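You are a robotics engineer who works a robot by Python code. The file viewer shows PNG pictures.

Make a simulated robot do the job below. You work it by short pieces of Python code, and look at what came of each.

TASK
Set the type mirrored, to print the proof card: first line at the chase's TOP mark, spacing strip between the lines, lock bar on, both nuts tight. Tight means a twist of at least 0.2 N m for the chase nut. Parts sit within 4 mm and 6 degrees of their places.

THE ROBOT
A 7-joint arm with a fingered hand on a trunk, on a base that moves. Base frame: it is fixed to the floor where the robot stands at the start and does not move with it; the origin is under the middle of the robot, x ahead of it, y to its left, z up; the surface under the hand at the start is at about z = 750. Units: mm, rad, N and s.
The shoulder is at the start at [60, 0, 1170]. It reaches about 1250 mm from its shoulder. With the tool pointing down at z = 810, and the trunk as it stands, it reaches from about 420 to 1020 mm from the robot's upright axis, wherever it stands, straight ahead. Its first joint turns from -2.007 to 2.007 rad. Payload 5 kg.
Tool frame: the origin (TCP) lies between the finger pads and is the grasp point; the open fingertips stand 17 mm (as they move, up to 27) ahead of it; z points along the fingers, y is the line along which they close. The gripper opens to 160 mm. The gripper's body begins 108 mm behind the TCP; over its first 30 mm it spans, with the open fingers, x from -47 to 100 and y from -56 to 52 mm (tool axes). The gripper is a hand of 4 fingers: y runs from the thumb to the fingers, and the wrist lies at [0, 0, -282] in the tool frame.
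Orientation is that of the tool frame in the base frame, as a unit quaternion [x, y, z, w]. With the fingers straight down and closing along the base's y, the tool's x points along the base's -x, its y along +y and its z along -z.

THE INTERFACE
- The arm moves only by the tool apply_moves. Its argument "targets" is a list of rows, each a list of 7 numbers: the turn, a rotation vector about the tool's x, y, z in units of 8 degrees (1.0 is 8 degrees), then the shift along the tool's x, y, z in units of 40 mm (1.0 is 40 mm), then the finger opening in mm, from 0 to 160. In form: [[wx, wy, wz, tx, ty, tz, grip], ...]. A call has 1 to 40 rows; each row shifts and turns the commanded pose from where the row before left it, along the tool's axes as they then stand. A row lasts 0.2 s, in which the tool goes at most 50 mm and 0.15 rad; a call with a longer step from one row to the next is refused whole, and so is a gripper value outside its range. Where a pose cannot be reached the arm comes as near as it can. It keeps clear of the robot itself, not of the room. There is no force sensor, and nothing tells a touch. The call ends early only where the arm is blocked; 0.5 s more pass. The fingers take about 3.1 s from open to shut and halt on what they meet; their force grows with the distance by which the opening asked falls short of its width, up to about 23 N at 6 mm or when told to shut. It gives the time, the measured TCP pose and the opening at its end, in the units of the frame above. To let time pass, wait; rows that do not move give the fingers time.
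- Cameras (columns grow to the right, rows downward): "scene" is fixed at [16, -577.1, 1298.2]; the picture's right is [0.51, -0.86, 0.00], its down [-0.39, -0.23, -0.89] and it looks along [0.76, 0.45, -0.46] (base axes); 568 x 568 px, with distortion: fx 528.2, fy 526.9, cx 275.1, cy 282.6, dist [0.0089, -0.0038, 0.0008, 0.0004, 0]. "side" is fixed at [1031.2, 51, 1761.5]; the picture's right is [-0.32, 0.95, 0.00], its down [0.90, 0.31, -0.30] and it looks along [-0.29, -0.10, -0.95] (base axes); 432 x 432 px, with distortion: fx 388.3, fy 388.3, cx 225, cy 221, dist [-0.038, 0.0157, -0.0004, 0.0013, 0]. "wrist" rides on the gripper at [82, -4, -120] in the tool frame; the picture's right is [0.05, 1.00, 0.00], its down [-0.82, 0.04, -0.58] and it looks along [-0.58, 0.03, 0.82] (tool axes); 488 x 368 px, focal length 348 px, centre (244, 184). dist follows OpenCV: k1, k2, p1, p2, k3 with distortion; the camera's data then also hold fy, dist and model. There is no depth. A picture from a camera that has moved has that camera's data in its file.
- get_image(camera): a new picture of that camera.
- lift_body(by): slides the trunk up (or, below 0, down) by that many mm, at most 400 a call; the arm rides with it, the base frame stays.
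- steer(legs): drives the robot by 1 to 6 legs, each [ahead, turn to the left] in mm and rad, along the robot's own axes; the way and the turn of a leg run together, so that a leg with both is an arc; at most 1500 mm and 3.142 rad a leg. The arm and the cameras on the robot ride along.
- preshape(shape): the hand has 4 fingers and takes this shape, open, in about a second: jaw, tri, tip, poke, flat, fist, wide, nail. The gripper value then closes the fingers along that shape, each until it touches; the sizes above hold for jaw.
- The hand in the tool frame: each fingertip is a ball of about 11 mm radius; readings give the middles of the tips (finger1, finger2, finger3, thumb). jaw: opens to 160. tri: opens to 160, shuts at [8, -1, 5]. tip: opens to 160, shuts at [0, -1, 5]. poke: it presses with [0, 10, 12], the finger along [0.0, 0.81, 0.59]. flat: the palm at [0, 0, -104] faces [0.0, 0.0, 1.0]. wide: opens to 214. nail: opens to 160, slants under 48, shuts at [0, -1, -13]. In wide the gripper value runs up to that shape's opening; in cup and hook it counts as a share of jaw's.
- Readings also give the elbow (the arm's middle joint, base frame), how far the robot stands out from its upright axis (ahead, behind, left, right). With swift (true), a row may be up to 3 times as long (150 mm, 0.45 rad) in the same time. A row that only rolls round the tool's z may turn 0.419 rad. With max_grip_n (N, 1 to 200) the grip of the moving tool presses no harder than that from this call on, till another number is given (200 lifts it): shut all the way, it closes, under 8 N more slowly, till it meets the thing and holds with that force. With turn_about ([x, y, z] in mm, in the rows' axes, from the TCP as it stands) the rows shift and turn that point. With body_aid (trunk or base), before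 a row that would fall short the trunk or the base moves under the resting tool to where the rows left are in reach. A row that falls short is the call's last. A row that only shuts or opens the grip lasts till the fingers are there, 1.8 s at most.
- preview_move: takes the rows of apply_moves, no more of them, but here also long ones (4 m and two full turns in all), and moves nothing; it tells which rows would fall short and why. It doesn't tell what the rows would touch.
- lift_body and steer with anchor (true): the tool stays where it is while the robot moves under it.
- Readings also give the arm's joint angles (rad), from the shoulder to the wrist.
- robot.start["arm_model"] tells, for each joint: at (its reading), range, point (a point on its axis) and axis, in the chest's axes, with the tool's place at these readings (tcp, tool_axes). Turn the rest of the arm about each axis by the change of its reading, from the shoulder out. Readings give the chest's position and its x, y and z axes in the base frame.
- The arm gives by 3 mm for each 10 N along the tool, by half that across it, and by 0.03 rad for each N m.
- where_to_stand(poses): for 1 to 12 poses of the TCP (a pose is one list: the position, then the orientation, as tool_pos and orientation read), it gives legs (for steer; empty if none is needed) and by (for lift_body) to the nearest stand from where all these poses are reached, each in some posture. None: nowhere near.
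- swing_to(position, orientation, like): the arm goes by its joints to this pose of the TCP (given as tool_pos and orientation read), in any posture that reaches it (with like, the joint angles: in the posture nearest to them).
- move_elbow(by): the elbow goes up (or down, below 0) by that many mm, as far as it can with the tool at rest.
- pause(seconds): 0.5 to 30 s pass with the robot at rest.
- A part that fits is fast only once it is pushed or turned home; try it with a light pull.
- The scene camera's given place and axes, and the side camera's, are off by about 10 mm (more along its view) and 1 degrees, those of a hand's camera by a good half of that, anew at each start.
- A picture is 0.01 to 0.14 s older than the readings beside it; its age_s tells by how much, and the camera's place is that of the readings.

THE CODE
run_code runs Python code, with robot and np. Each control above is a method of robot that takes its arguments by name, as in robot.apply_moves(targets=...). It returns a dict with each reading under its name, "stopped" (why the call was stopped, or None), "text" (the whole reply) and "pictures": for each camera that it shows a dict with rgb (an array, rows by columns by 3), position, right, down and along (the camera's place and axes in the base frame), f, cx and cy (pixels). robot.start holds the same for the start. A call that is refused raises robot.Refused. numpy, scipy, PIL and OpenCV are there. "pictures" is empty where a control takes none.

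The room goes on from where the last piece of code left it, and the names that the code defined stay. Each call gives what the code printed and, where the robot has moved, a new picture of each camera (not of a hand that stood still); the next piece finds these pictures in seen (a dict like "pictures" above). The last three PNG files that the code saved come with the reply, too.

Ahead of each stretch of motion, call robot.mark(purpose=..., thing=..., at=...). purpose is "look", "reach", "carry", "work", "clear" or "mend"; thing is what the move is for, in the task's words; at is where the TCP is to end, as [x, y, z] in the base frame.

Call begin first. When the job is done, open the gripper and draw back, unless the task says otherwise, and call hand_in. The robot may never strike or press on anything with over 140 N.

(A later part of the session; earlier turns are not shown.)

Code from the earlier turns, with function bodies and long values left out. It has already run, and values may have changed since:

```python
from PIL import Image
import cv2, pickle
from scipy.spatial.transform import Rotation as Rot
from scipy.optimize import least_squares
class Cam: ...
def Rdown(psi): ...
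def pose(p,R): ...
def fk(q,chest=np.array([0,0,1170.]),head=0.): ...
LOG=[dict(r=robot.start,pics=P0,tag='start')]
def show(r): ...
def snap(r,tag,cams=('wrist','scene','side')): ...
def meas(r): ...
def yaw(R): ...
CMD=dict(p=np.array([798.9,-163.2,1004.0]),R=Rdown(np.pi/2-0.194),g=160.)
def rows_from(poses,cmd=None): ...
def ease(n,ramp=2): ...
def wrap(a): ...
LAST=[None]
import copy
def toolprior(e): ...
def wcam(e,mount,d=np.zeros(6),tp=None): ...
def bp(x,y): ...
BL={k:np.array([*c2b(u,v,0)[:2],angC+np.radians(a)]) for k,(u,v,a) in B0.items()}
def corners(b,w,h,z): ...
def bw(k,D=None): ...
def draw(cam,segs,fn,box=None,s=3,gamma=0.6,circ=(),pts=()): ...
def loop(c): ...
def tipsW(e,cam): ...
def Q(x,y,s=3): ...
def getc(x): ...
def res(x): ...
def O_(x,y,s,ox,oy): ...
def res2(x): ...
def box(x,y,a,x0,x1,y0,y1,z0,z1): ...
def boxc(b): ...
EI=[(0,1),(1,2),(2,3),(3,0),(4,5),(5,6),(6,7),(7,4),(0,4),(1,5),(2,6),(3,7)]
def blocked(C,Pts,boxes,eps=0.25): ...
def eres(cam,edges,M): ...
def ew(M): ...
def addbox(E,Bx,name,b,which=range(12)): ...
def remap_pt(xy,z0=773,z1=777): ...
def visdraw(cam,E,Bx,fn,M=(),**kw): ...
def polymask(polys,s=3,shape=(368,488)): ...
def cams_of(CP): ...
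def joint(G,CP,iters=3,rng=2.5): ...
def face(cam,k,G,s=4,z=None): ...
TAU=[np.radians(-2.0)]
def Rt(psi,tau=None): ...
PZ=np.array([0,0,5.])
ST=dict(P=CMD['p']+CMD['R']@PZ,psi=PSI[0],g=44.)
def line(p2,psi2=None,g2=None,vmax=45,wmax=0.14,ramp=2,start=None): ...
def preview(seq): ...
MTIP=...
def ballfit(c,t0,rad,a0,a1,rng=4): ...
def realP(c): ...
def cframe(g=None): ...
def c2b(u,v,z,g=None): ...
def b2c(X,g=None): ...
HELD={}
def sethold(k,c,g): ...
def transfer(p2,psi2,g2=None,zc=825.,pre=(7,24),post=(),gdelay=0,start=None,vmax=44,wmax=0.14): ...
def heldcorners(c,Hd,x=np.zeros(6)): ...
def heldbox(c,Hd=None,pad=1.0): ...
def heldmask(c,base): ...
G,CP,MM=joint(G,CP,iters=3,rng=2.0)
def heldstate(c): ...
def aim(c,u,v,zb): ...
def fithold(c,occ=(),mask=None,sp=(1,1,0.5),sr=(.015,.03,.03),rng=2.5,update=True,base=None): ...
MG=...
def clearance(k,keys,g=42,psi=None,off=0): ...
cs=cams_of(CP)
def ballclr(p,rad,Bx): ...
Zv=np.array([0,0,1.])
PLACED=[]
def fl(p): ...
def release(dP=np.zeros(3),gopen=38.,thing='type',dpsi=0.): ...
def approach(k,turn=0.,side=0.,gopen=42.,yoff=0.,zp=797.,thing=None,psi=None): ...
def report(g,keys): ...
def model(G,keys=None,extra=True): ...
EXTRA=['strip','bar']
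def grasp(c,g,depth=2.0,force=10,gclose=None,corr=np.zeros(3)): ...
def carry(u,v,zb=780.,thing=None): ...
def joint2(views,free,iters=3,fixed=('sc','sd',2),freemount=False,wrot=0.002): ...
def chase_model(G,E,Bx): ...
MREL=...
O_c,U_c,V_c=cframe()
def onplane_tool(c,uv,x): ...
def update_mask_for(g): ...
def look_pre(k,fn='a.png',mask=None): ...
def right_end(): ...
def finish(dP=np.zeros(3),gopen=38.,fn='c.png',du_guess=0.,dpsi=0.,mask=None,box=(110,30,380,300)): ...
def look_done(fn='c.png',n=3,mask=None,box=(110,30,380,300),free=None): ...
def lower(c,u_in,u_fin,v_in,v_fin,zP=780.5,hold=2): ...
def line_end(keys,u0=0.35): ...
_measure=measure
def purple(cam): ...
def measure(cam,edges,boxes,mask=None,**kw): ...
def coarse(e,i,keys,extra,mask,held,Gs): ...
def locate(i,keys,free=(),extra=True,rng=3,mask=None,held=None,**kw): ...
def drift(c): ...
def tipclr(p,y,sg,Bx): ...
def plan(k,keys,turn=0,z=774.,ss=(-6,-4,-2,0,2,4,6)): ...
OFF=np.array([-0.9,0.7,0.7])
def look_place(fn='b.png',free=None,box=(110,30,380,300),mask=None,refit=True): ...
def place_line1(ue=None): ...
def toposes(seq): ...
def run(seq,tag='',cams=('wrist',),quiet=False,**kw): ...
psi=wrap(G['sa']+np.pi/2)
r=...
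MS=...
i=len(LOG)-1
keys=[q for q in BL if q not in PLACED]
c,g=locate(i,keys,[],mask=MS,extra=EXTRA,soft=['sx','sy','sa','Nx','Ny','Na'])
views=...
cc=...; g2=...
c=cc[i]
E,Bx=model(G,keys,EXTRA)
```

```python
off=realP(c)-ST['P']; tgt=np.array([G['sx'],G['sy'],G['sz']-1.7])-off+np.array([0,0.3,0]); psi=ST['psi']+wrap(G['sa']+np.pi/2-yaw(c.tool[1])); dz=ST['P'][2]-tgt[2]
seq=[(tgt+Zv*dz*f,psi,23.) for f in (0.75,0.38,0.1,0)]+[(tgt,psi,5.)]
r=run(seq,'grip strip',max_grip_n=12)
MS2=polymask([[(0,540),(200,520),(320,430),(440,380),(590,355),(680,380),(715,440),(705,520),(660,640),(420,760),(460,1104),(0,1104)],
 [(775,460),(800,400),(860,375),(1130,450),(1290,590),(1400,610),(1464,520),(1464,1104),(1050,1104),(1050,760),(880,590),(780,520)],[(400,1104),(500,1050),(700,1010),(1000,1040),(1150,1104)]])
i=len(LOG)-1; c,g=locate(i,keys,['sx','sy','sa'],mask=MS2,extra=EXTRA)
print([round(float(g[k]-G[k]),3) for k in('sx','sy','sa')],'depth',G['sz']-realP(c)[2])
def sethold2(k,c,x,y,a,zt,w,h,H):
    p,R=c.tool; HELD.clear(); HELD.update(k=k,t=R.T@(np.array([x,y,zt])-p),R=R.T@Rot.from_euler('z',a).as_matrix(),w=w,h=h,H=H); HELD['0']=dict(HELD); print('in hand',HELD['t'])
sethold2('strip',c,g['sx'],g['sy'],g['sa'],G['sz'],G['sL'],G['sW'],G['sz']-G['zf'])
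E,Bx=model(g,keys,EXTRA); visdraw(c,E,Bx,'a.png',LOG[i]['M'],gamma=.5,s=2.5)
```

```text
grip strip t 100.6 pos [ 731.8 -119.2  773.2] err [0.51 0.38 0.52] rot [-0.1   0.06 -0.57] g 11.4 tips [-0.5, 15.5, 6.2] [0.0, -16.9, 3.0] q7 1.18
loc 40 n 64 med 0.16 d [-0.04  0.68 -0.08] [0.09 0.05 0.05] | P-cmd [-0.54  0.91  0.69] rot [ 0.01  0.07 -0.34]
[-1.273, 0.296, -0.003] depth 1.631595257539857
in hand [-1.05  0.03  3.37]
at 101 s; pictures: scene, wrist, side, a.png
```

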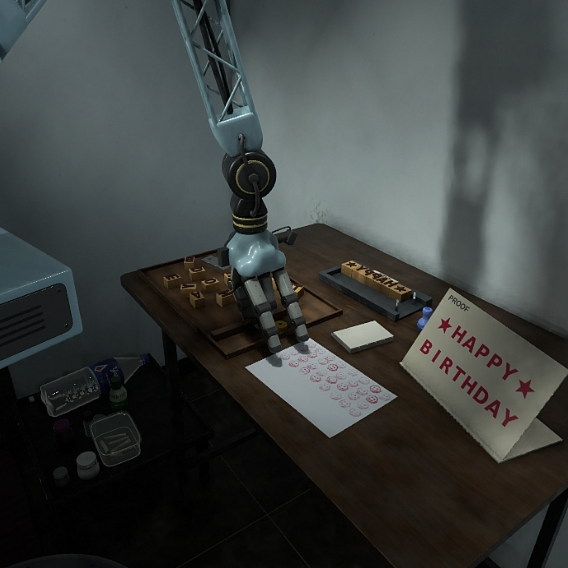

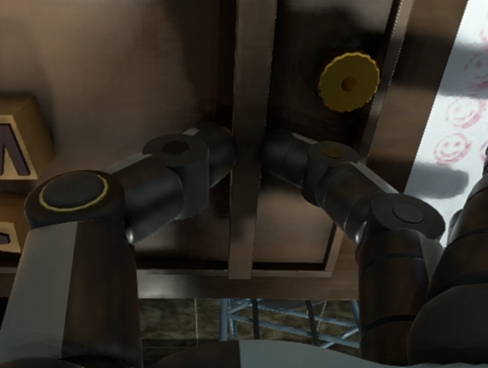

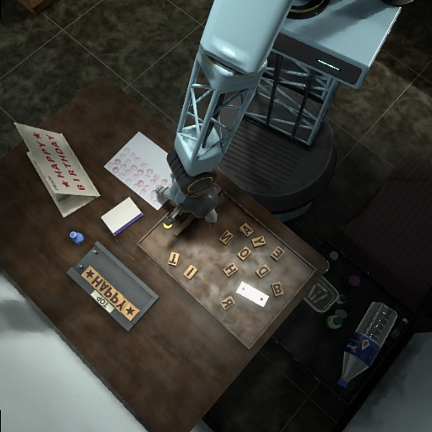

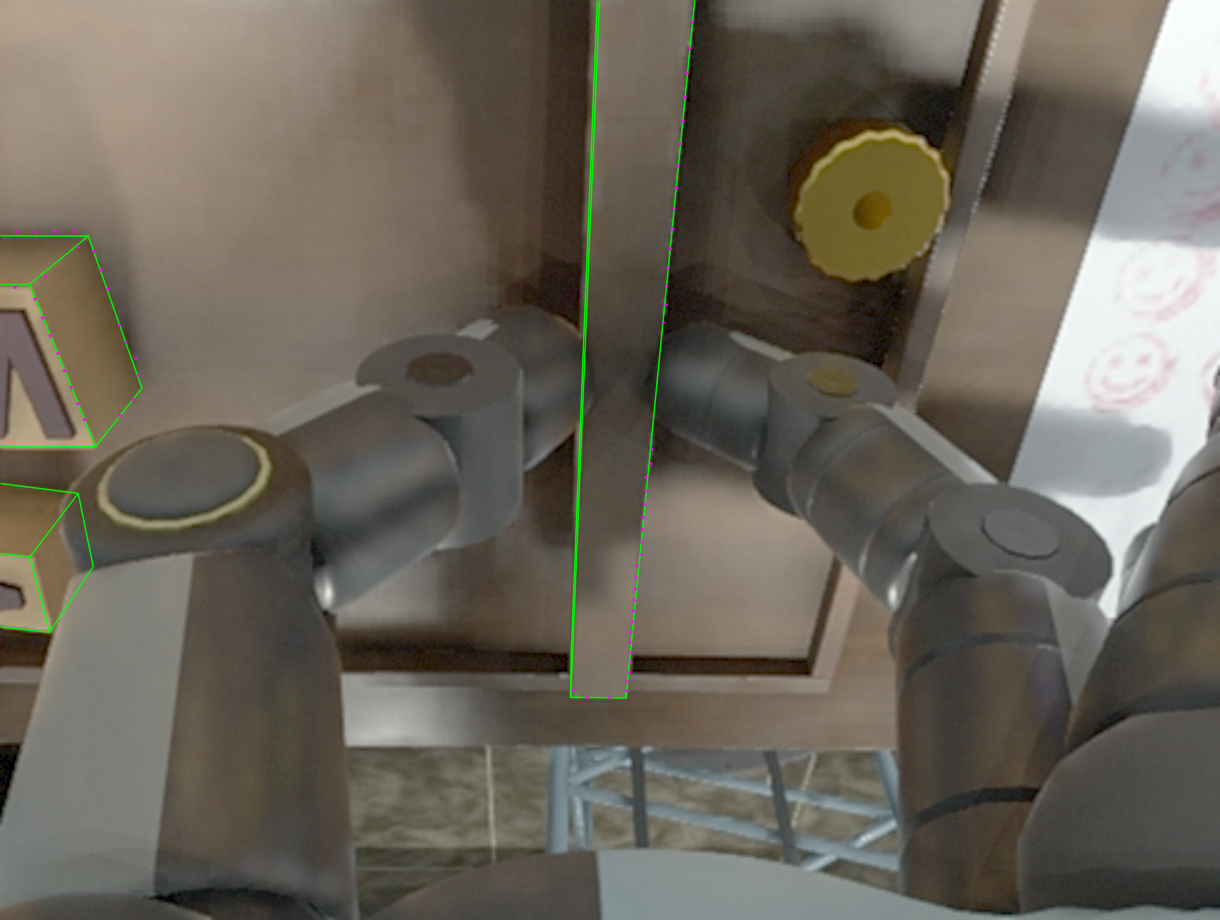

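```python
class FakeC: pass
def relcorners(psi,tau):
    f=FakeC(); R=Rt(psi,tau); f.tool=(-R@PZ,R); return heldcorners(f,HELD)
HELD['t']=HELD['t']+np.array([0.6,0,0]); HELD['0']=dict(HELD)
tauS=np.radians(-17); psi=G['ca']+np.pi/2
C=relcorners(psi,tauS); d=C[1]-C[0]; psi-=wrap(np.arctan2(d[1],d[0])-G['ca']); C=relcorners(psi,tauS)
Cu,Cv=C@U_c,C@V_c; P=c2b(90.0-Cu.mean(),-36.0-Cv.max(),801)-np.array([-2.3,-0.3,0.2]); print(np.c_[Cu,Cv,C[:,2]])
robot.mark(purpose='carry',thing='spacing strip',at=fl(c2b(90,-43,790)))
seq=transfer(P,psi,zc=832,pre=(6,20,38),wmax=0.12); n=len(seq); t0=ST['tau']
seq=[(a,b,c_,t0+(tauS-t0)*np.clip((j-4)/(n-7),0,1)) for j,(a,b,c_) in enumerate(seq)]+[]
seq.append(seq[-1]); pv=preview(seq); print(pv)
if pv.startswith('every'):
    r=run(seq,'hover strip',cams=('wrist','scene','side'))
    EXTRA=['bar']; i=len(LOG)-1
    c,g=locate(i,PLACED,[],extra=[],mask=MS2,held=heldbox); E,Bx=model(g,PLACED,[])
    Eh,Mh=fithold(c,Bx,mask=MS2,sp=(.6,1,.5),sr=(.02,.03,.03),update=False); heldstate(c); print(b2c(heldcorners(c,HELD)))
    E2=dict(E); E2.update(Eh); visdraw(c,E2,Bx+heldbox(c,pad=-3),'a.png',LOG[i]['M']+Mh,gamma=.5,s=2.5)
```

```text
[[-88.25  -7.01  -0.06]
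 [ 89.14  -7.01  -0.32]
 [ 89.15   6.12   3.19]
 [-88.25   6.12   3.46]
 [-88.27  -3.14 -14.54]
 [ 89.12  -3.14 -14.81]
 [ 89.12  10.   -11.29]
 [-88.27  10.   -11.03]]
every row is in reach
fingertips at the last pose, as now bent (base frame): [[1089.0, -256.0, 843.0], [996.0, -250.0, 806.0], [1068.0, -312.0, 846.0], [967.0, -238.0, 799.0]]
hover strip t 104.9 pos [ 980.7 -243.4  804.9] err [-0.84  0.7  -0.68] rot [ 0.13 -0.02 -0.24] g 11.1 tips [-0.5, 15.5, 6.2] [-0.3, -16.8, 3.8] q7 0.143
loc 41 n 124 med 0.13 d [ 0.27  0.2  -0.34] [-0.22  0.06 -0.06] | P-cmd [-1.12  0.4  -0.62] rot [-0.12  0.07 -0.27]
hold n 53 med 0.18 shift [ 0.17 -0.05 -0.02] rot [ 0.   -0.19 -0.09]
held: mid [ 88.92 -43.69 794.51] bottom z 787.26 yaw -0.27 lean [-0.03 -3.87] u range 0.18 177.67 v range -52.61 -34.77
[[  0.18 -51.77 799.91]
 [177.57 -52.61 800.08]
 [177.63 -39.47 803.58]
 [  0.24 -38.64 803.42]
 [  0.21 -47.9  785.43]
 [177.61 -48.74 785.59]
 [177.67 -35.6  789.1 ]
 [  0.27 -34.77 788.94]]
at 105 s; pictures: scene, wrist, side, a.png
```

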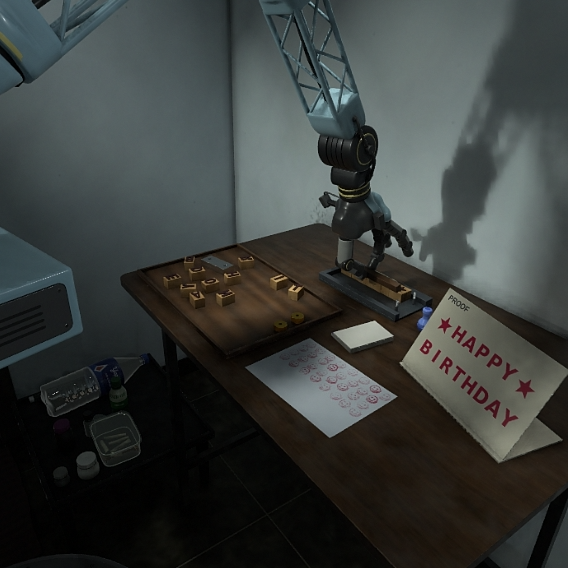

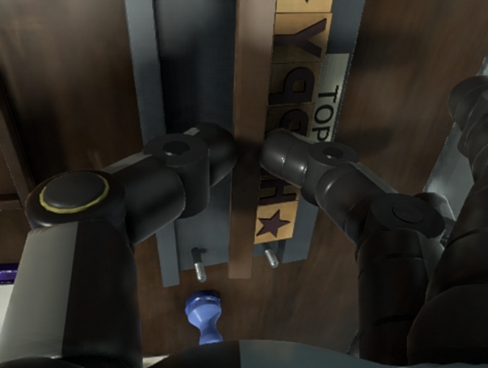

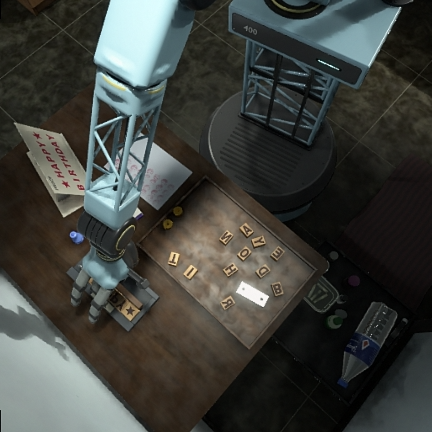

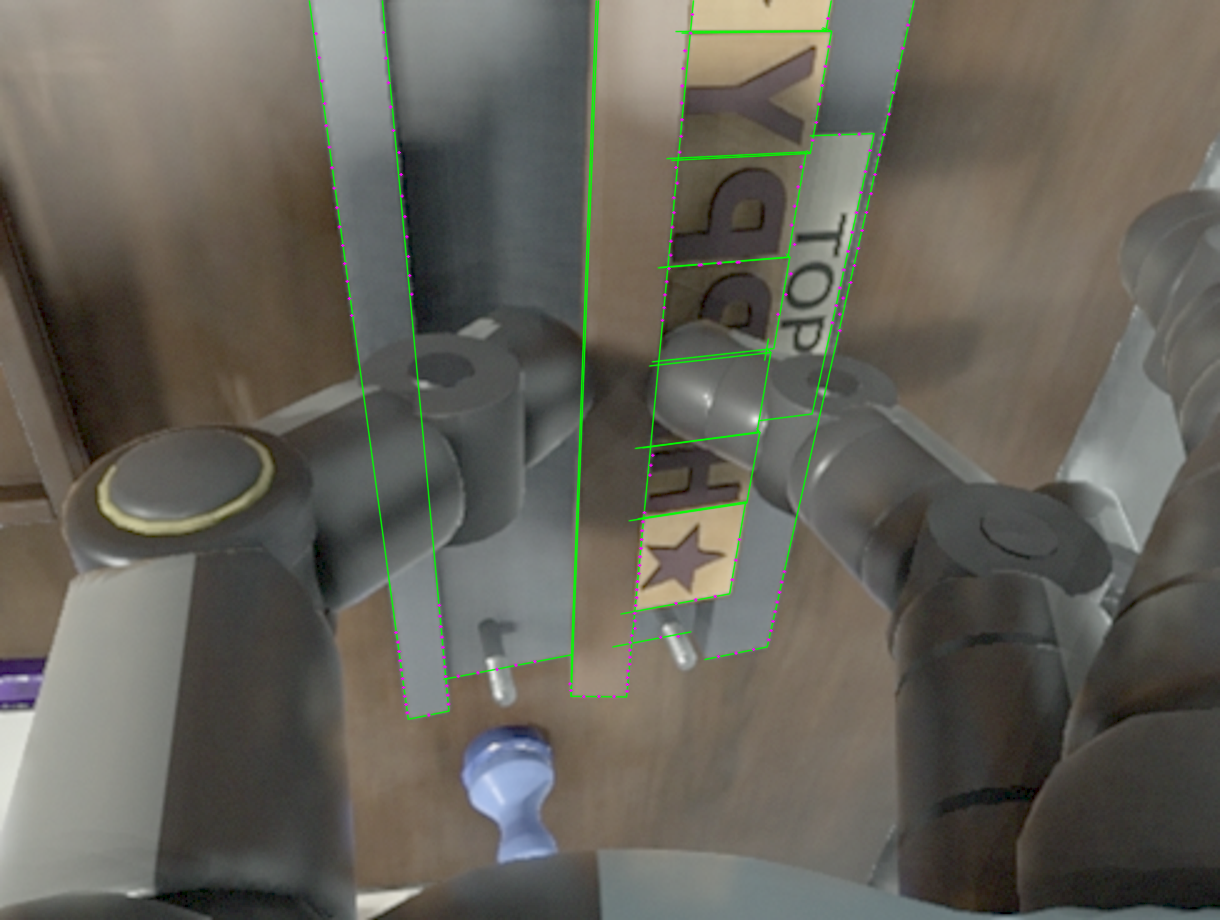

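```python
def cyl_segs(c,ctr,rad,z0,z1,n=40):
    t=np.linspace(0,2*np.pi,n+1); ring=lambda z: [np.array([ctr[0]+rad*np.cos(a),ctr[1]+rad*np.sin(a),z]) for a in t]
    A,B=ring(z0),ring(z1); d=np.array(ctr[:2])-c.C[:2]; d/=np.linalg.norm(d); e=np.array([-d[1],d[0]])*rad
    return list(zip(A[:-1],A[1:]))+list(zip(B[:-1],B[1:]))+[(np.r_[ctr[:2]+s*e,z0],np.r_[ctr[:2]+s*e,z1]) for s in(1,-1)]
STUD={'T':c2b(196.2,-13.9,0),'B':c2b(196.2,-66.1,0)}
ims=[]
for j,s in ((27,'T'),(27,'B'),(33,'T'),(38,'T'),(41,'B'),(9,'B')):
    c=LOG[j]['cam']; q=c.proj(STUD[s]+[0,0,770]).astype(int); bx=(q[0]-16,q[1]-30,q[0]+16,q[1]+30)
    ims.append(np.vstack([draw(c,[],None,box=bx,s=8,gamma=.5),draw(c,cyl_segs(c,STUD[s],3,G['zcf'],784),None,box=bx,s=8,gamma=.5)]))
Image.fromarray(np.hstack(ims)).save('a.png')
```

```text
at 105 s; pictures: a.png
```

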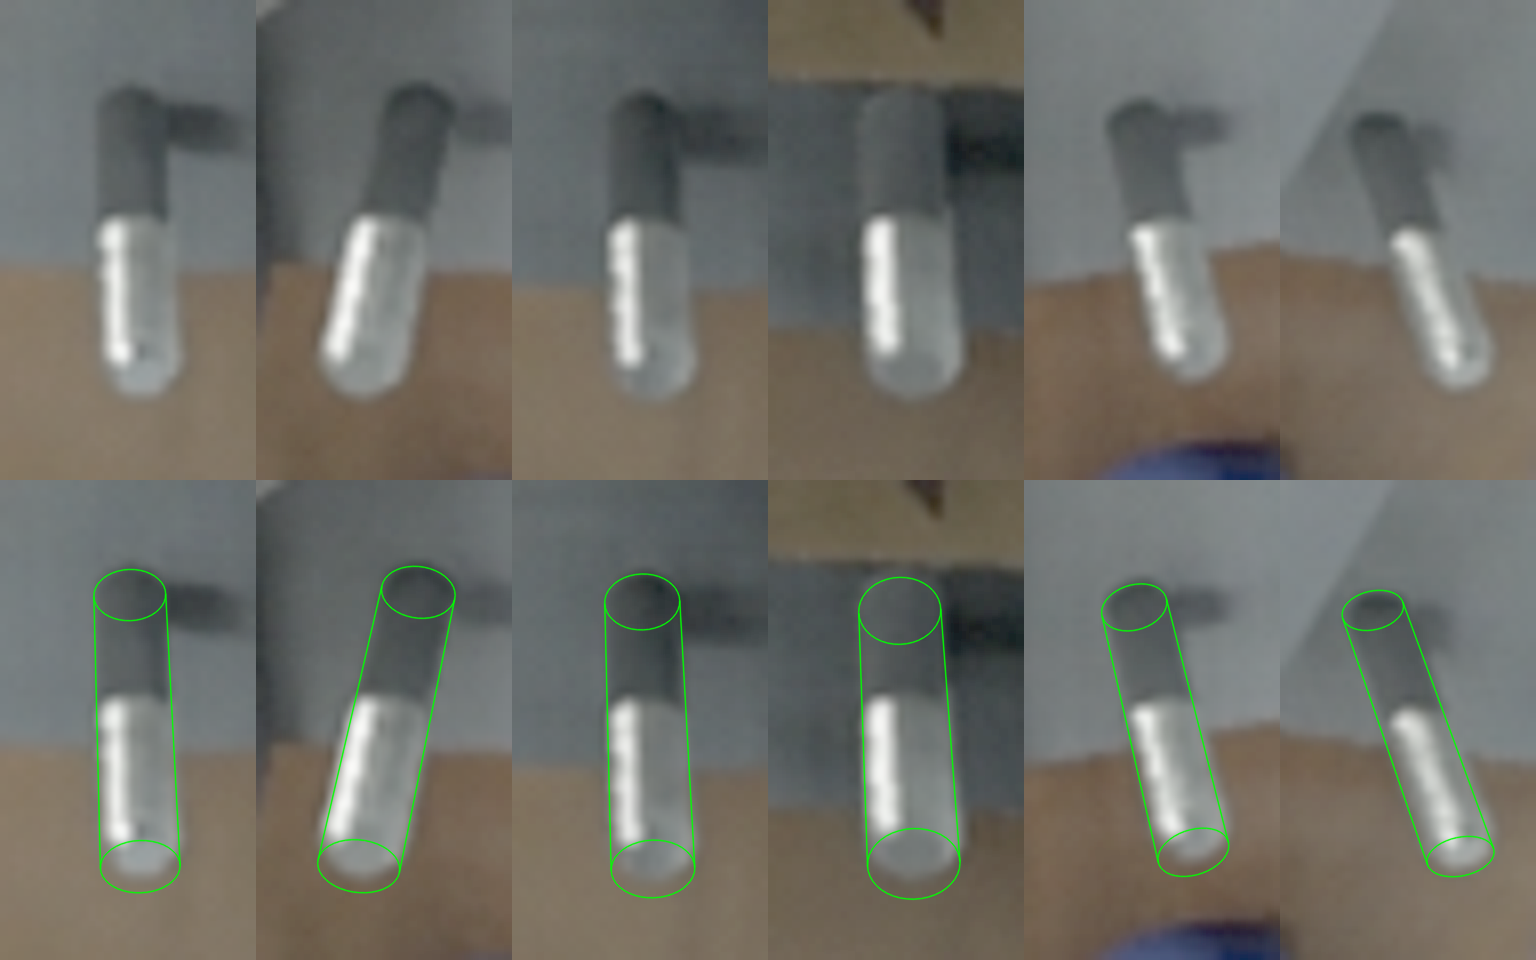

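```python
STUD={'T':c2b(195.9,-13.9,0),'B':c2b(195.9,-66.1,0)}
c=LOG[41]['cam']; Eh,Mh=fithold(c,model(G,PLACED,[])[1],mask=MS2,sp=(.6,1,.5),sr=(.02,.03,.03))
m,zb,a=heldstate(c); fz=tipsW(LOG[41],c)[1][2]; print(fz); du,dv,dz=drift(c); print(du,dv,dz)
r=lower(c,90.1-du,90.1-du,-44.3-dv,-44.3-dv,zP=realP(c)[2]-(fz-789.0)-dz)
i=len(LOG)-1; c,g=locate(i,PLACED,[],extra=[],mask=MS2,held=heldbox); E,Bx=model(g,PLACED,[])
Eh,Mh=fithold(c,Bx,mask=MS2,sp=(.6,1,.5),sr=(.02,.03,.03),update=False); heldstate(c); print(b2c(heldcorners(c,HELD))); print(b2c(np.array(tipsW(LOG[i],c))))
E2=dict(E); E2.update(Eh); visdraw(c,E2,Bx+heldbox(c,pad=-3),'a.png',LOG[i]['M']+Mh,gamma=.5,s=2.5)
def sceneview(fn,box=(315,235,440,325),s=10,keys=None,extra=(),segs=()):
    c2=copy.copy(cs['sc']); c2.rgb=robot.get_image(camera='scene')['pictures']['scene']['rgb']; draw(c2,list(segs),fn,box=box,s=s,gamma=.5)
sceneview('b.png')
```

```text
hold n 53 med 0.18 shift [ 0.17 -0.05 -0.02] rot [ 0.   -0.19 -0.09]
held: mid [ 88.78 -43.74 794.51] bottom z 787.26 yaw -0.24 lean [-0.08 -3.87] u range 0.02 177.53 v range -52.60 -34.87
803.5583920460757
0.5381977755030635 -0.2914347535861549 0.2244731715376156
held: mid [ 88.78 -43.74 794.51] bottom z 787.26 yaw -0.24 lean [-0.08 -3.87] u range 0.02 177.53 v range -52.60 -34.87
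low strip t 106.1 pos [ 978.9 -244.6  793.5] err [-2.09  0.13  2.7 ] rot [ 0.15 -0.11 -0.15] g 11.1 tips [-0.5, 15.5, 6.2] [-0.3, -16.8, 3.8] q7 0.134
loc 42 n 137 med 0.16 d [-0.21 -1.06 -0.7 ] [-0.01 -0.09  0.05] | P-cmd [-2.03 -1.11  1.  ] rot [ 0.05 -0.16 -0.03]
hold n 46 med 0.35 shift [ 0.13  0.37 -0.02] rot [ 0.01 -0.12 -0.73]
held: mid [ 91.27 -44.25 781.35] bottom z 774.11 yaw 0.24 lean [ 0.01 -3.91] u range 2.54 180.00 v range -53.14 -35.36
[[  2.61 -53.14 786.8 ]
 [180.   -52.39 786.84]
 [179.94 -39.27 790.38]
 [  2.55 -40.02 790.34]
 [  2.6  -49.24 772.32]
 [179.99 -48.49 772.36]
 [179.93 -35.36 775.9 ]
 [  2.54 -36.11 775.87]]
[[ 60.18  43.45 815.84]
 [ 91.44 -30.54 790.44]
 [120.77  45.71 816.03]
 [ 91.36 -62.12 783.22]]
at 106 s; pictures: scene, wrist, side, a.png, b.png
```

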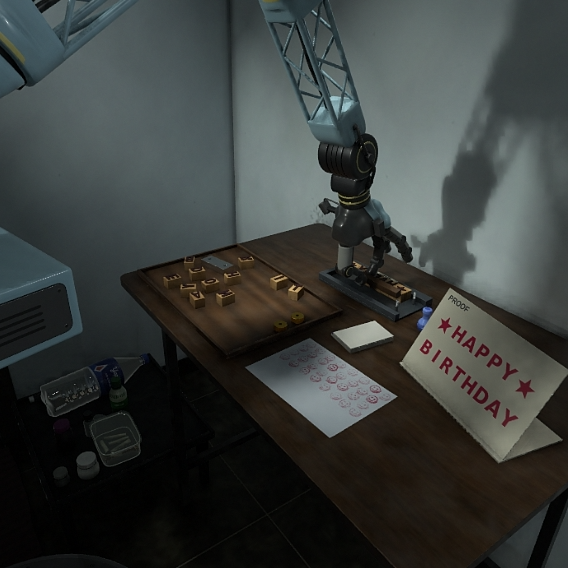

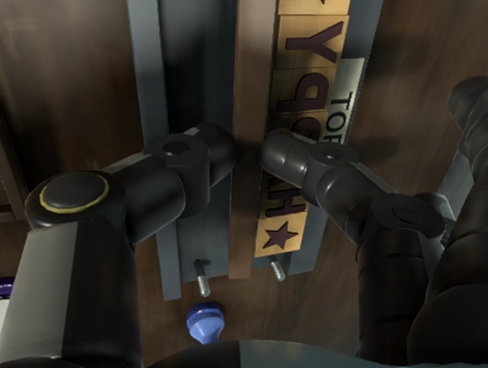

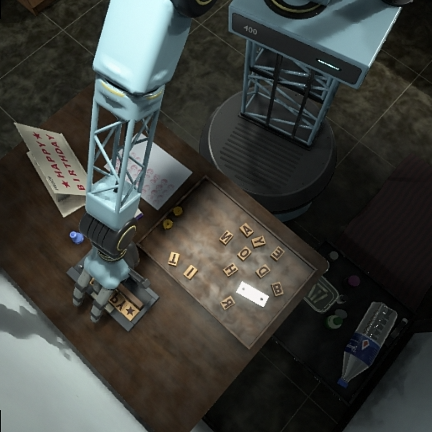

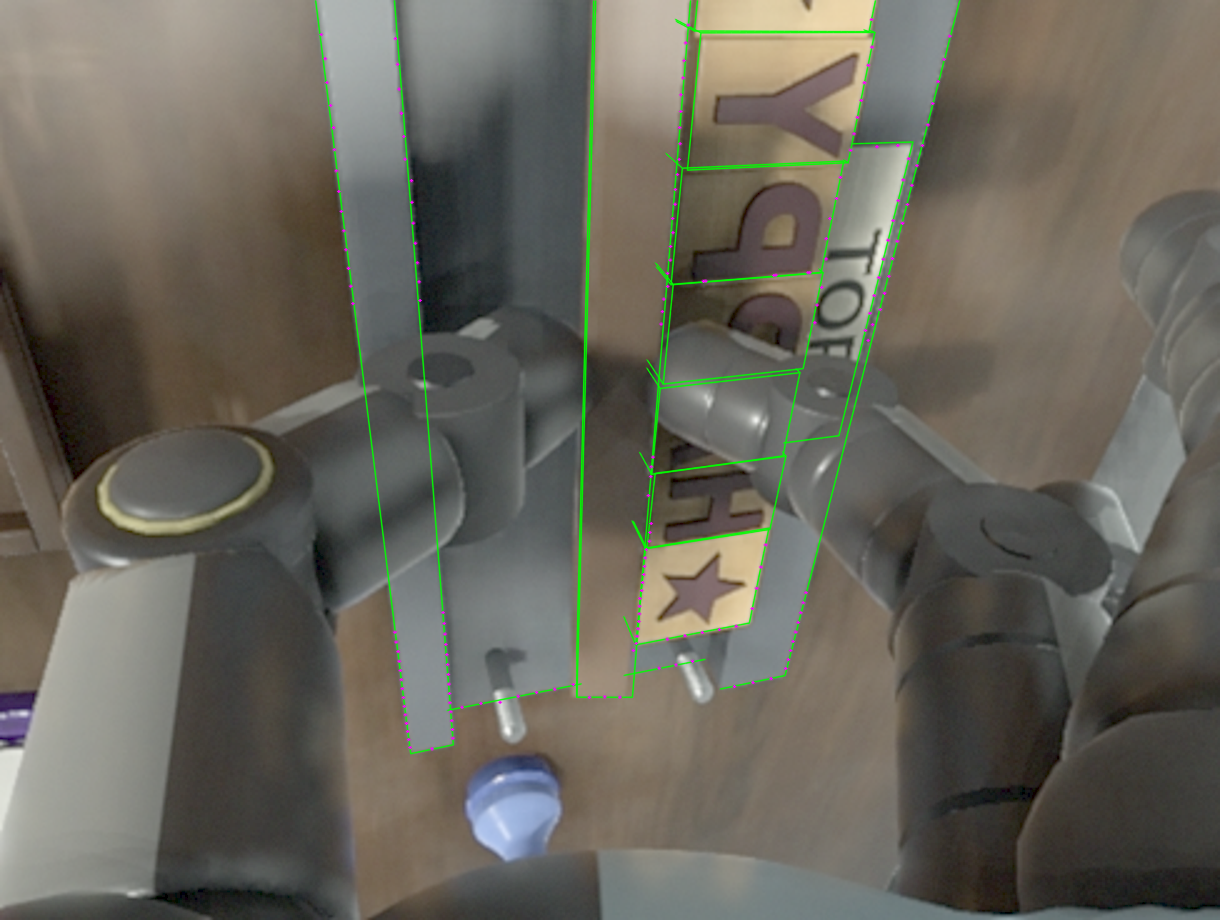

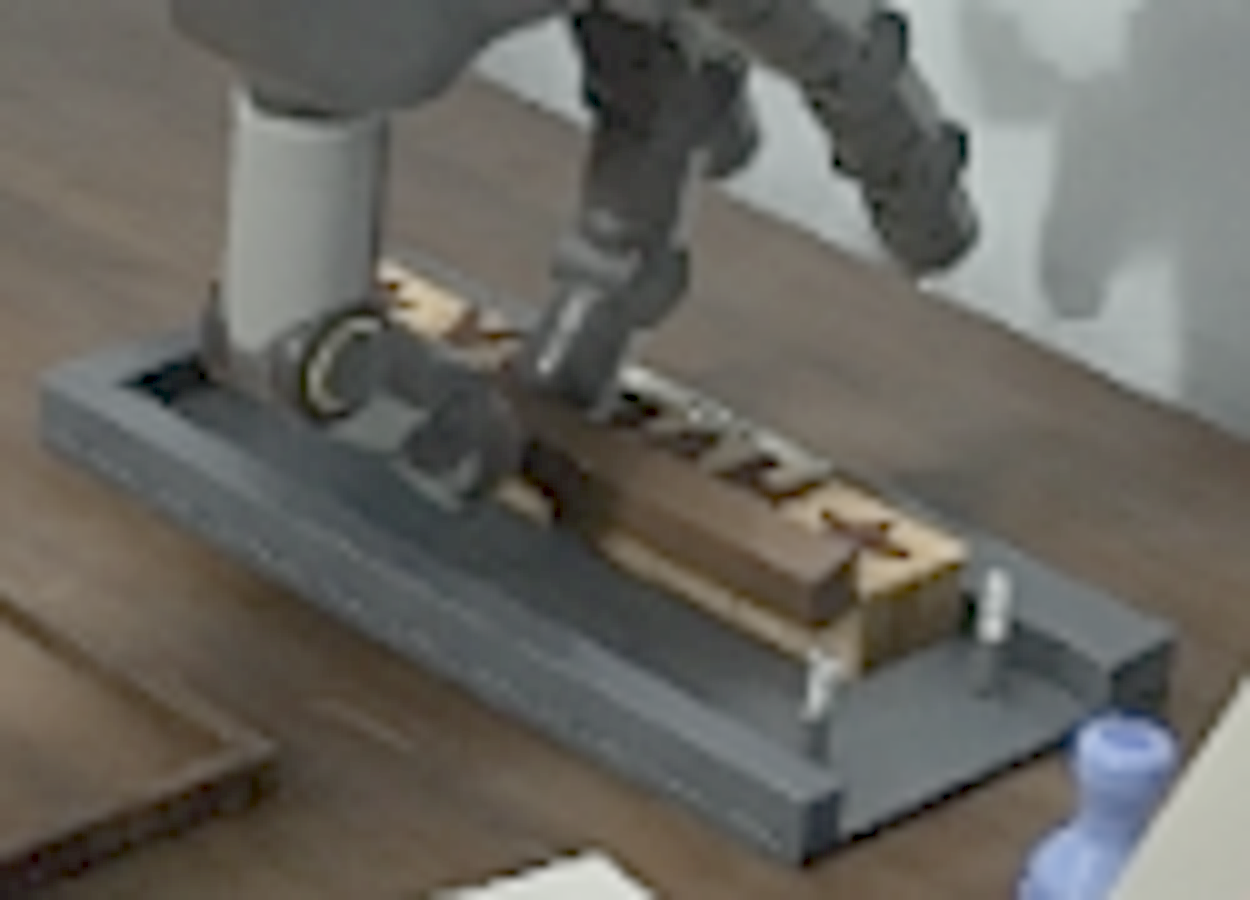

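```python
r=release(-1.4*U_c+0.9*Zv,gopen=20.)
i=len(LOG)-1; HS=dict(HELD); HELD.clear()
G['sx'],G['sy']=c2b(90.0,-42.5,0)[:2]; G['sa']=G['ca']
c,g=locate(i,PLACED,[],extra=[],mask=MS,held=lambda c:[box(G['sx'],G['sy'],G['sa'],-89,89,-9,9,756,773)])
E,Bx=model(G,PLACED,['strip']); visdraw(c,E,Bx,'a.png',gamma=.5,s=2.5); sceneview('b.png')
```

```text
release t 108.0 pos [ 979.9 -241.8  793.1] err [-1.62  1.64  1.4 ] rot [ 0.05 -0.17 -0.16] g 19.9 tips [0.8, 19.7, 6.5] [0.0, -22.2, 4.1] q7 0.136
loc 43 n 182 med 0.15 d [-0.29 -0.85 -0.68] [-0.13 -0.06  0.02] | P-cmd [-2.18 -0.51  0.48] rot [-0.07 -0.15 -0.04]
at 108 s; pictures: scene, wrist, side, a.png, b.png
```

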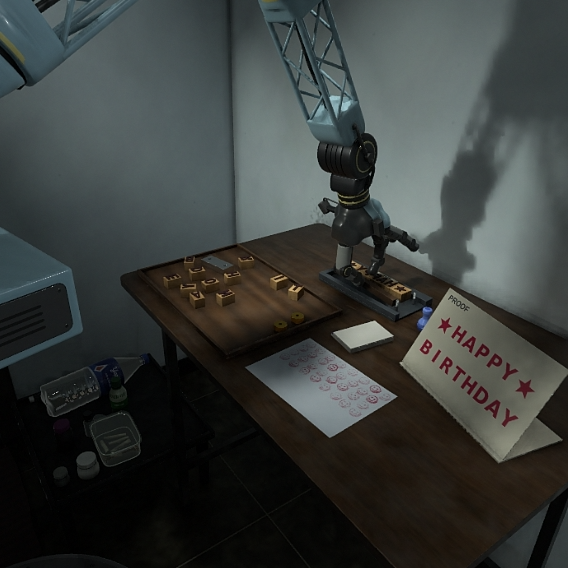

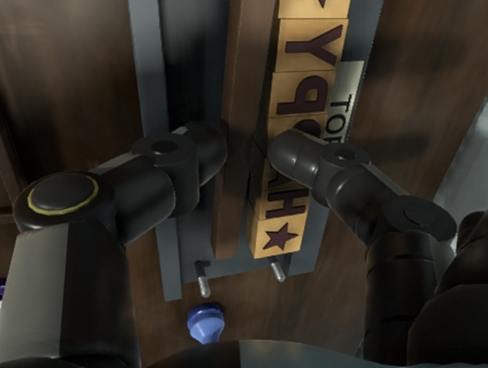

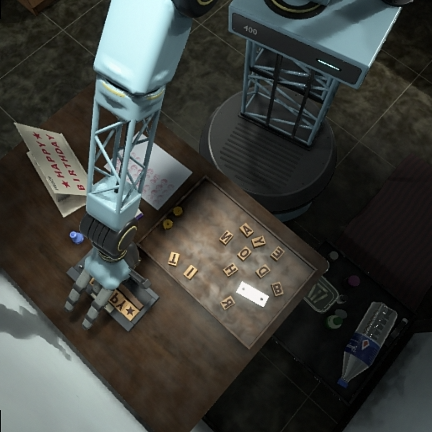

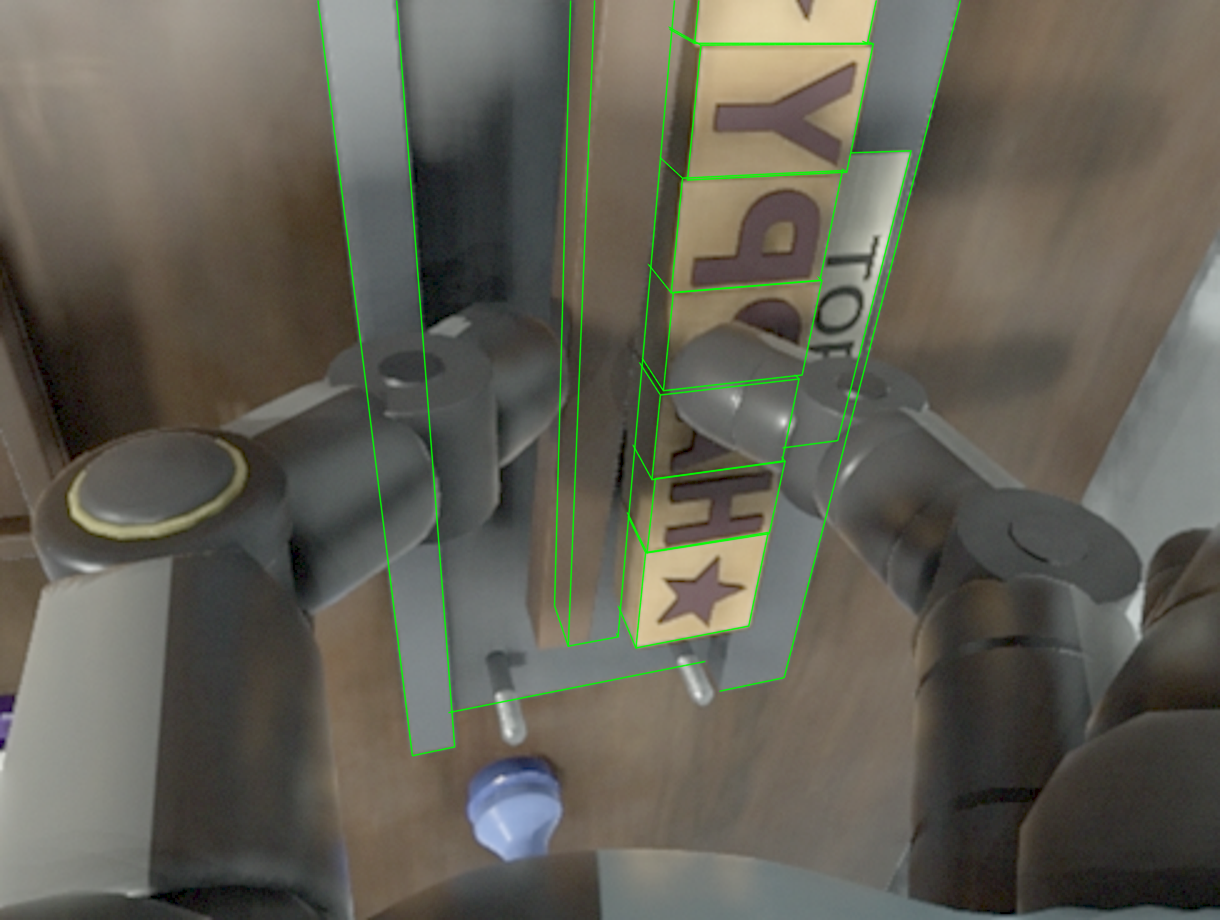

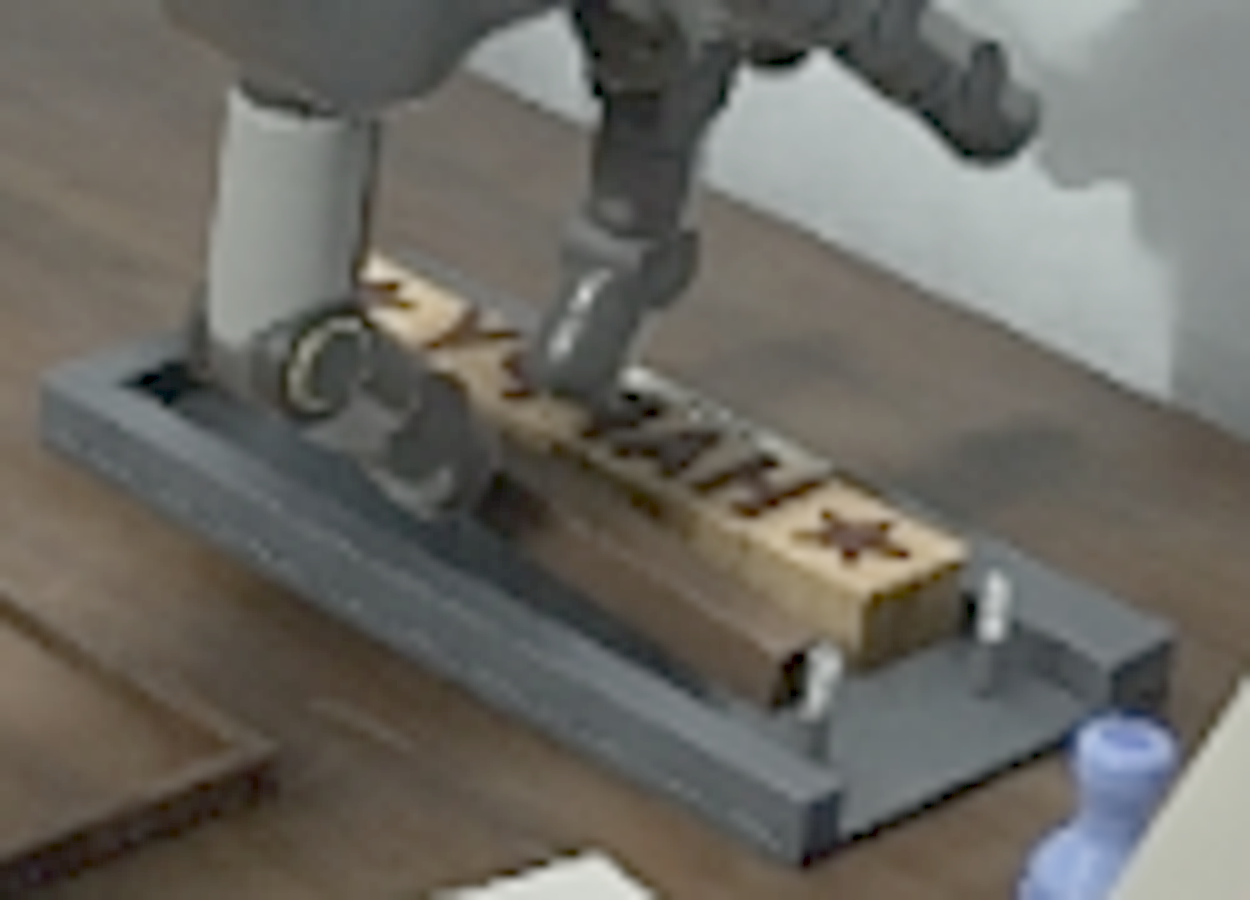

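```python
G['sx'],G['sy']=c2b(90.0,-46.3,0)[:2]; G['sa']=G['ca']-np.radians(2.6)
sethold2('strip',c,G['sx'],G['sy'],G['sa'],G['sz']+G['dzc'],G['sL'],G['sW'],G['sz']-G['zf'])
E,Bx=model(G,PLACED,[])
Eh,Mh=fithold(c,Bx,mask=MS,sp=(3,3,3),sr=(.1,.1,.1),rng=3.5); print(b2c(heldcorners(c,HELD)))
draw(c,list(Eh.values()),'a.png',pts=[m[2] for m in Mh],gamma=.5,box=(150,0,350,300),s=4)
c3=copy.copy(cs['sd']); c3.rgb=seen['side']['rgb']; c2=copy.copy(cs['sc']); c2.rgb=seen['scene']['rgb']
C=heldcorners(c,HELD); sg=[(C[a],C[b]) for a,b in EI]
Image.fromarray(np.hstack([draw(c3,[],None,box=(105,275,170,335),s=11,gamma=.6),draw(c3,sg[:4],None,box=(105,275,170,335),s=11,gamma=.6)])).save('b.png')
draw(c2,sg,'c.png',box=(315,255,440,325),s=10,gamma=.5)
```

```text
in hand [-0.89 -5.04 20.57]
hold n 125 med 0.18 shift [  5.97   1.46 -10.11] rot [-1.06  3.    1.07]
[[ -4.75 -50.52 786.01]
 [172.17 -58.89 776.01]
 [172.82 -45.31 776.23]
 [ -4.09 -36.94 786.22]
 [ -5.58 -50.24 771.04]
 [171.33 -58.61 761.05]
 [171.99 -45.04 761.26]
 [ -4.92 -36.67 771.25]]
at 108 s; pictures: a.png, b.png, c.png
```

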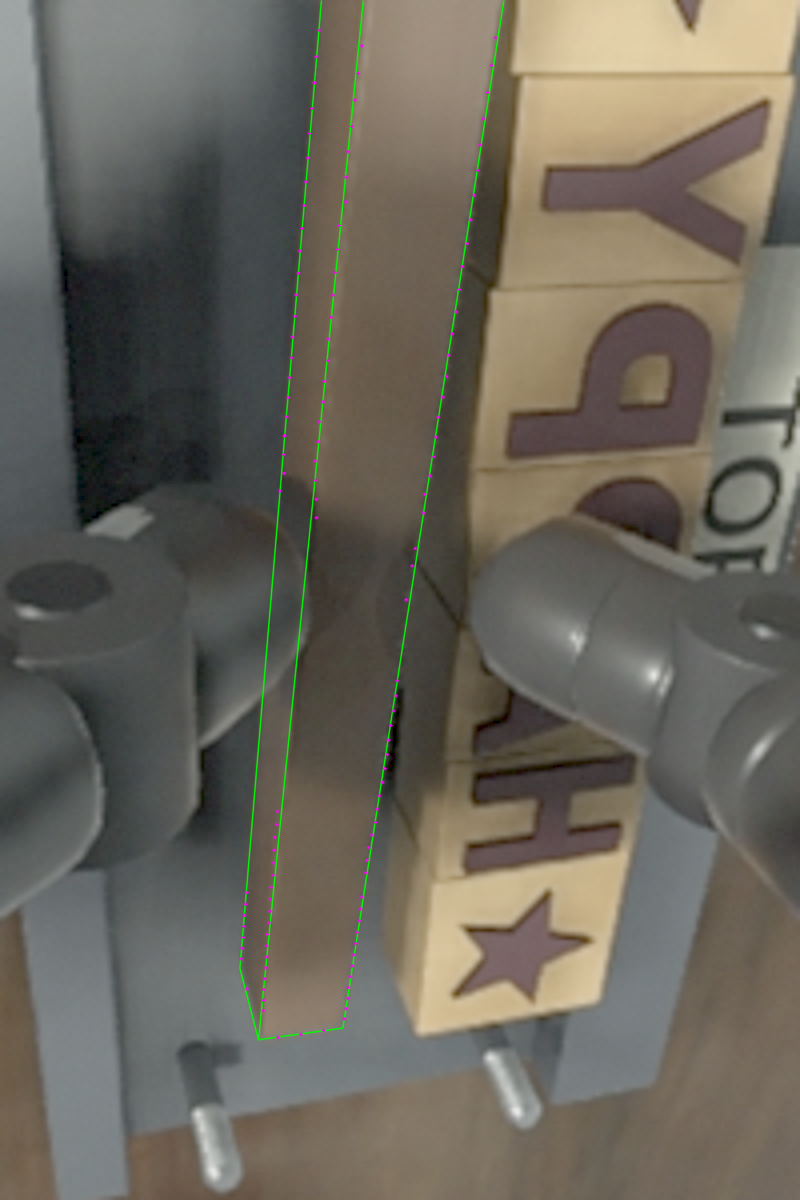

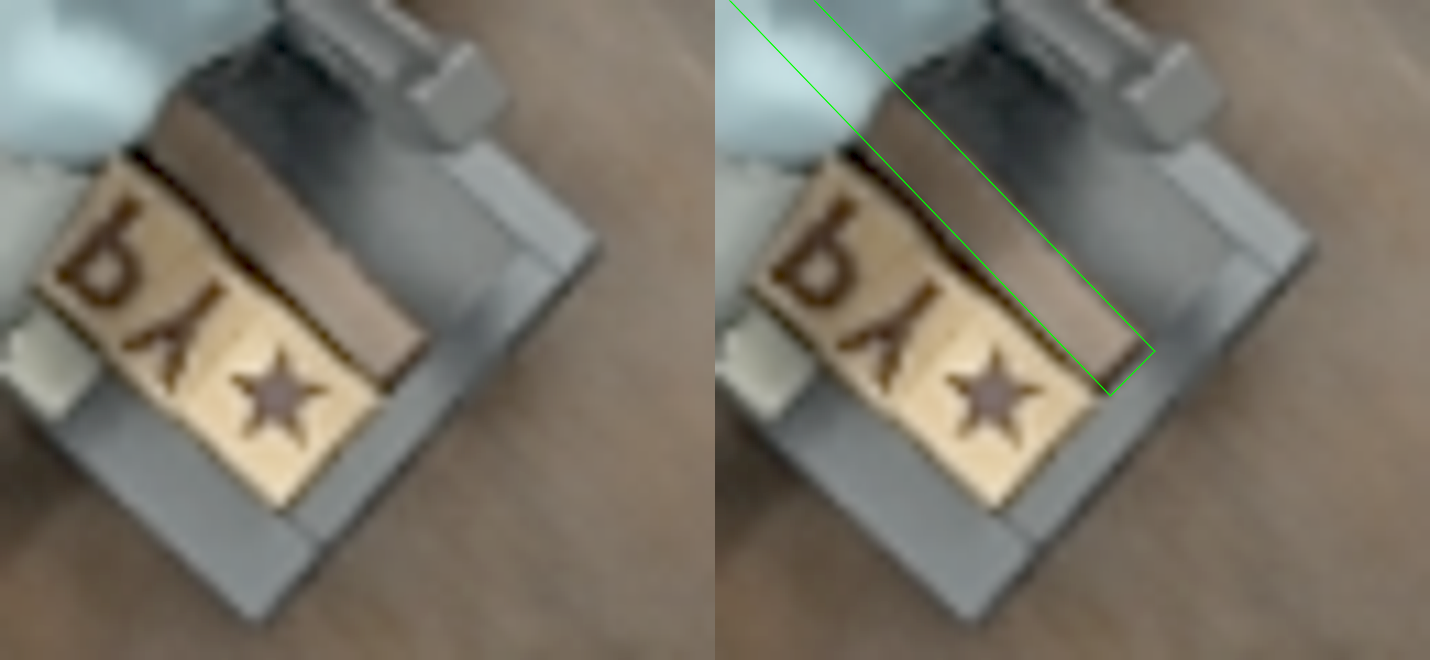

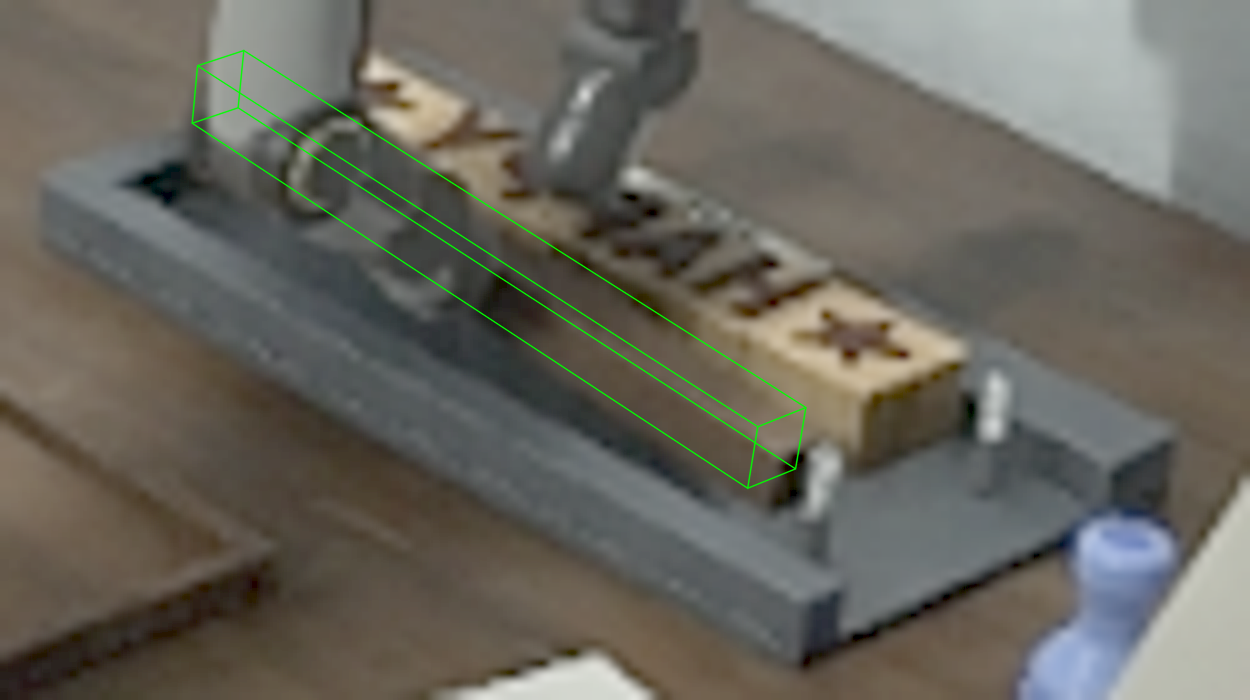

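```python
def stripC(x,L=None):
    ur,vr,vl=x[:3]; L=L or G['sL']; Wd=G['sW']; H=G['sz']-G['zf']
    pit=np.arcsin((G['zc']-756.1)/L); ya=np.arcsin((vr-vl)/L)
    R=Rot.from_euler('z',G['ca']+ya).as_matrix()@Rot.from_euler('y',pit).as_matrix()
    return c2b(ur,vr,756.1)+boxc(box(0,0,0,-L,0,-Wd/2,Wd/2,0,H))@R.T
x=np.array([178.,-52.,-44.]); ed=lambda x:{('h',i):(stripC(x)[a],stripC(x)[b]) for i,(a,b) in enumerate(EI)}
o=least_squares(lambda x:eres(c,ed(x),Mh)*ew(Mh),x,loss='soft_l1'); print(o.x,np.median(abs(o.fun/ew(Mh)))); print(b2c(stripC(o.x)))
# overhead camera: left end of strip against the star's left edge
Ed=ed(o.x); Es={k:v for k,v in model(G,['S2'],[])[0].items() if k[0]=='S2' and k[1]<4 or k==('ch','oL')}; Es[('h',3)]=Ed[('h',3)]
M=_measure(c3,Es,[],None,rng=1.5,step=2,trim=1.0,sep=0)
for k in Es: 
    m=[a for a in M if a[0]==k]
    if m: print(k,np.round([b2c(c3.onz(a[2],Es[k][0][2]))[:2] for a in m],1).mean(0),len(m))
for j in (41,42): print(j,b2c(LOG[j]['cam'].C))
```

```text
[177.37 -50.65 -42.82] 0.34307593490820065
[[  1.2  -49.67 782.57]
 [178.04 -57.48 771.06]
 [178.64 -43.9  771.06]
 [  1.8  -36.09 782.57]
 [  0.23 -49.63 767.61]
 [177.07 -57.44 756.1 ]
 [177.67 -43.86 756.1 ]
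 [  0.83 -36.05 767.61]]
('S2', 0) [ 17.   -33.34] 5
('S2', 1) [ 34.06 -17.7 ] 5
('S2', 2) [16.9  -1.74] 5
('S2', 3) [  1.08 -17.82] 5
('ch', 'oL') [-10.7  -34.98] 22
('h', 3) [  1.4 -42.9] 1
41 [  5.65 -90.68 933.21]
42 [  9.14 -92.25 920.28]
at 108 s; pictures: none, as the robot has not moved
```

```python
THB=np.array([0,-22.1,4.1]); offs=realP(LOG[43]['cam'])-ST['P']
print('thumb now',b2c(tipsW(LOG[43],LOG[43]['cam'])[3]))
def thumb_row(u,v,z,tau_deg):
    tau=np.radians(tau_deg); R=Rt(ST['psi'],tau); return (c2b(u,v,z)-R@(THB-PZ)-offs,ST['psi'],20.,tau)
robot.mark(purpose='mend',thing='spacing strip',at=fl(c2b(92,-40,788)))
seq=[thumb_row(90.2,-67.0,781,-19.5),thumb_row(90.2,-66.4,779,-21.5),thumb_row(90.8,-64.8,778.7,-22),thumb_row(91.5,-63.2,778.5,-22),thumb_row(92.2,-61.7,778.3,-22)]
seq+=[seq[-1]]*2
r=run(seq,'push strip 1',cams=('wrist','side'))
i=len(LOG)-1; HELD.clear()
c,g=locate(i,PLACED,[],extra=[],mask=MS,held=lambda c:[box(*c2b(90,-43,0)[:2],G['ca'],-89,89,-10,10,756,778)])
print('thumb',b2c(tipsW(LOG[i],c)[3]),'finger',b2c(tipsW(LOG[i],c)[1]))
G['sx'],G['sy']=c2b(90.0,-42.5,0)[:2]; G['sa']=G['ca']-np.radians(1.3)
E,Bx=model(G,PLACED,['strip']); visdraw(c,E,Bx,'a.png',gamma=.5,box=(150,0,400,320),s=3.5); sceneview('b.png')
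```

```text
thumb now [ 89.19 -67.55 781.7 ]
push strip 1 t 109.5 pos [ 982.9 -246.5  791. ] err [-1.92  1.53  1.1 ] rot [-0.27  0.05 -0.13] g 20.5 tips [0.0, 19.9, 6.0] [0.0, -22.2, 4.1] q7 0.147
loc 44 n 174 med 0.33 d [-0.07 -1.36 -0.93] [-0.37 -0.25 -0.03] | P-cmd [-2.08 -0.81 -0.43] rot [-0.59 -0.24 -0.11]
thumb [ 92.46 -61.53 777.19] finger [ 92.23 -21.9  791.51]
at 110 s; pictures: scene, wrist, side, a.png, b.png
```

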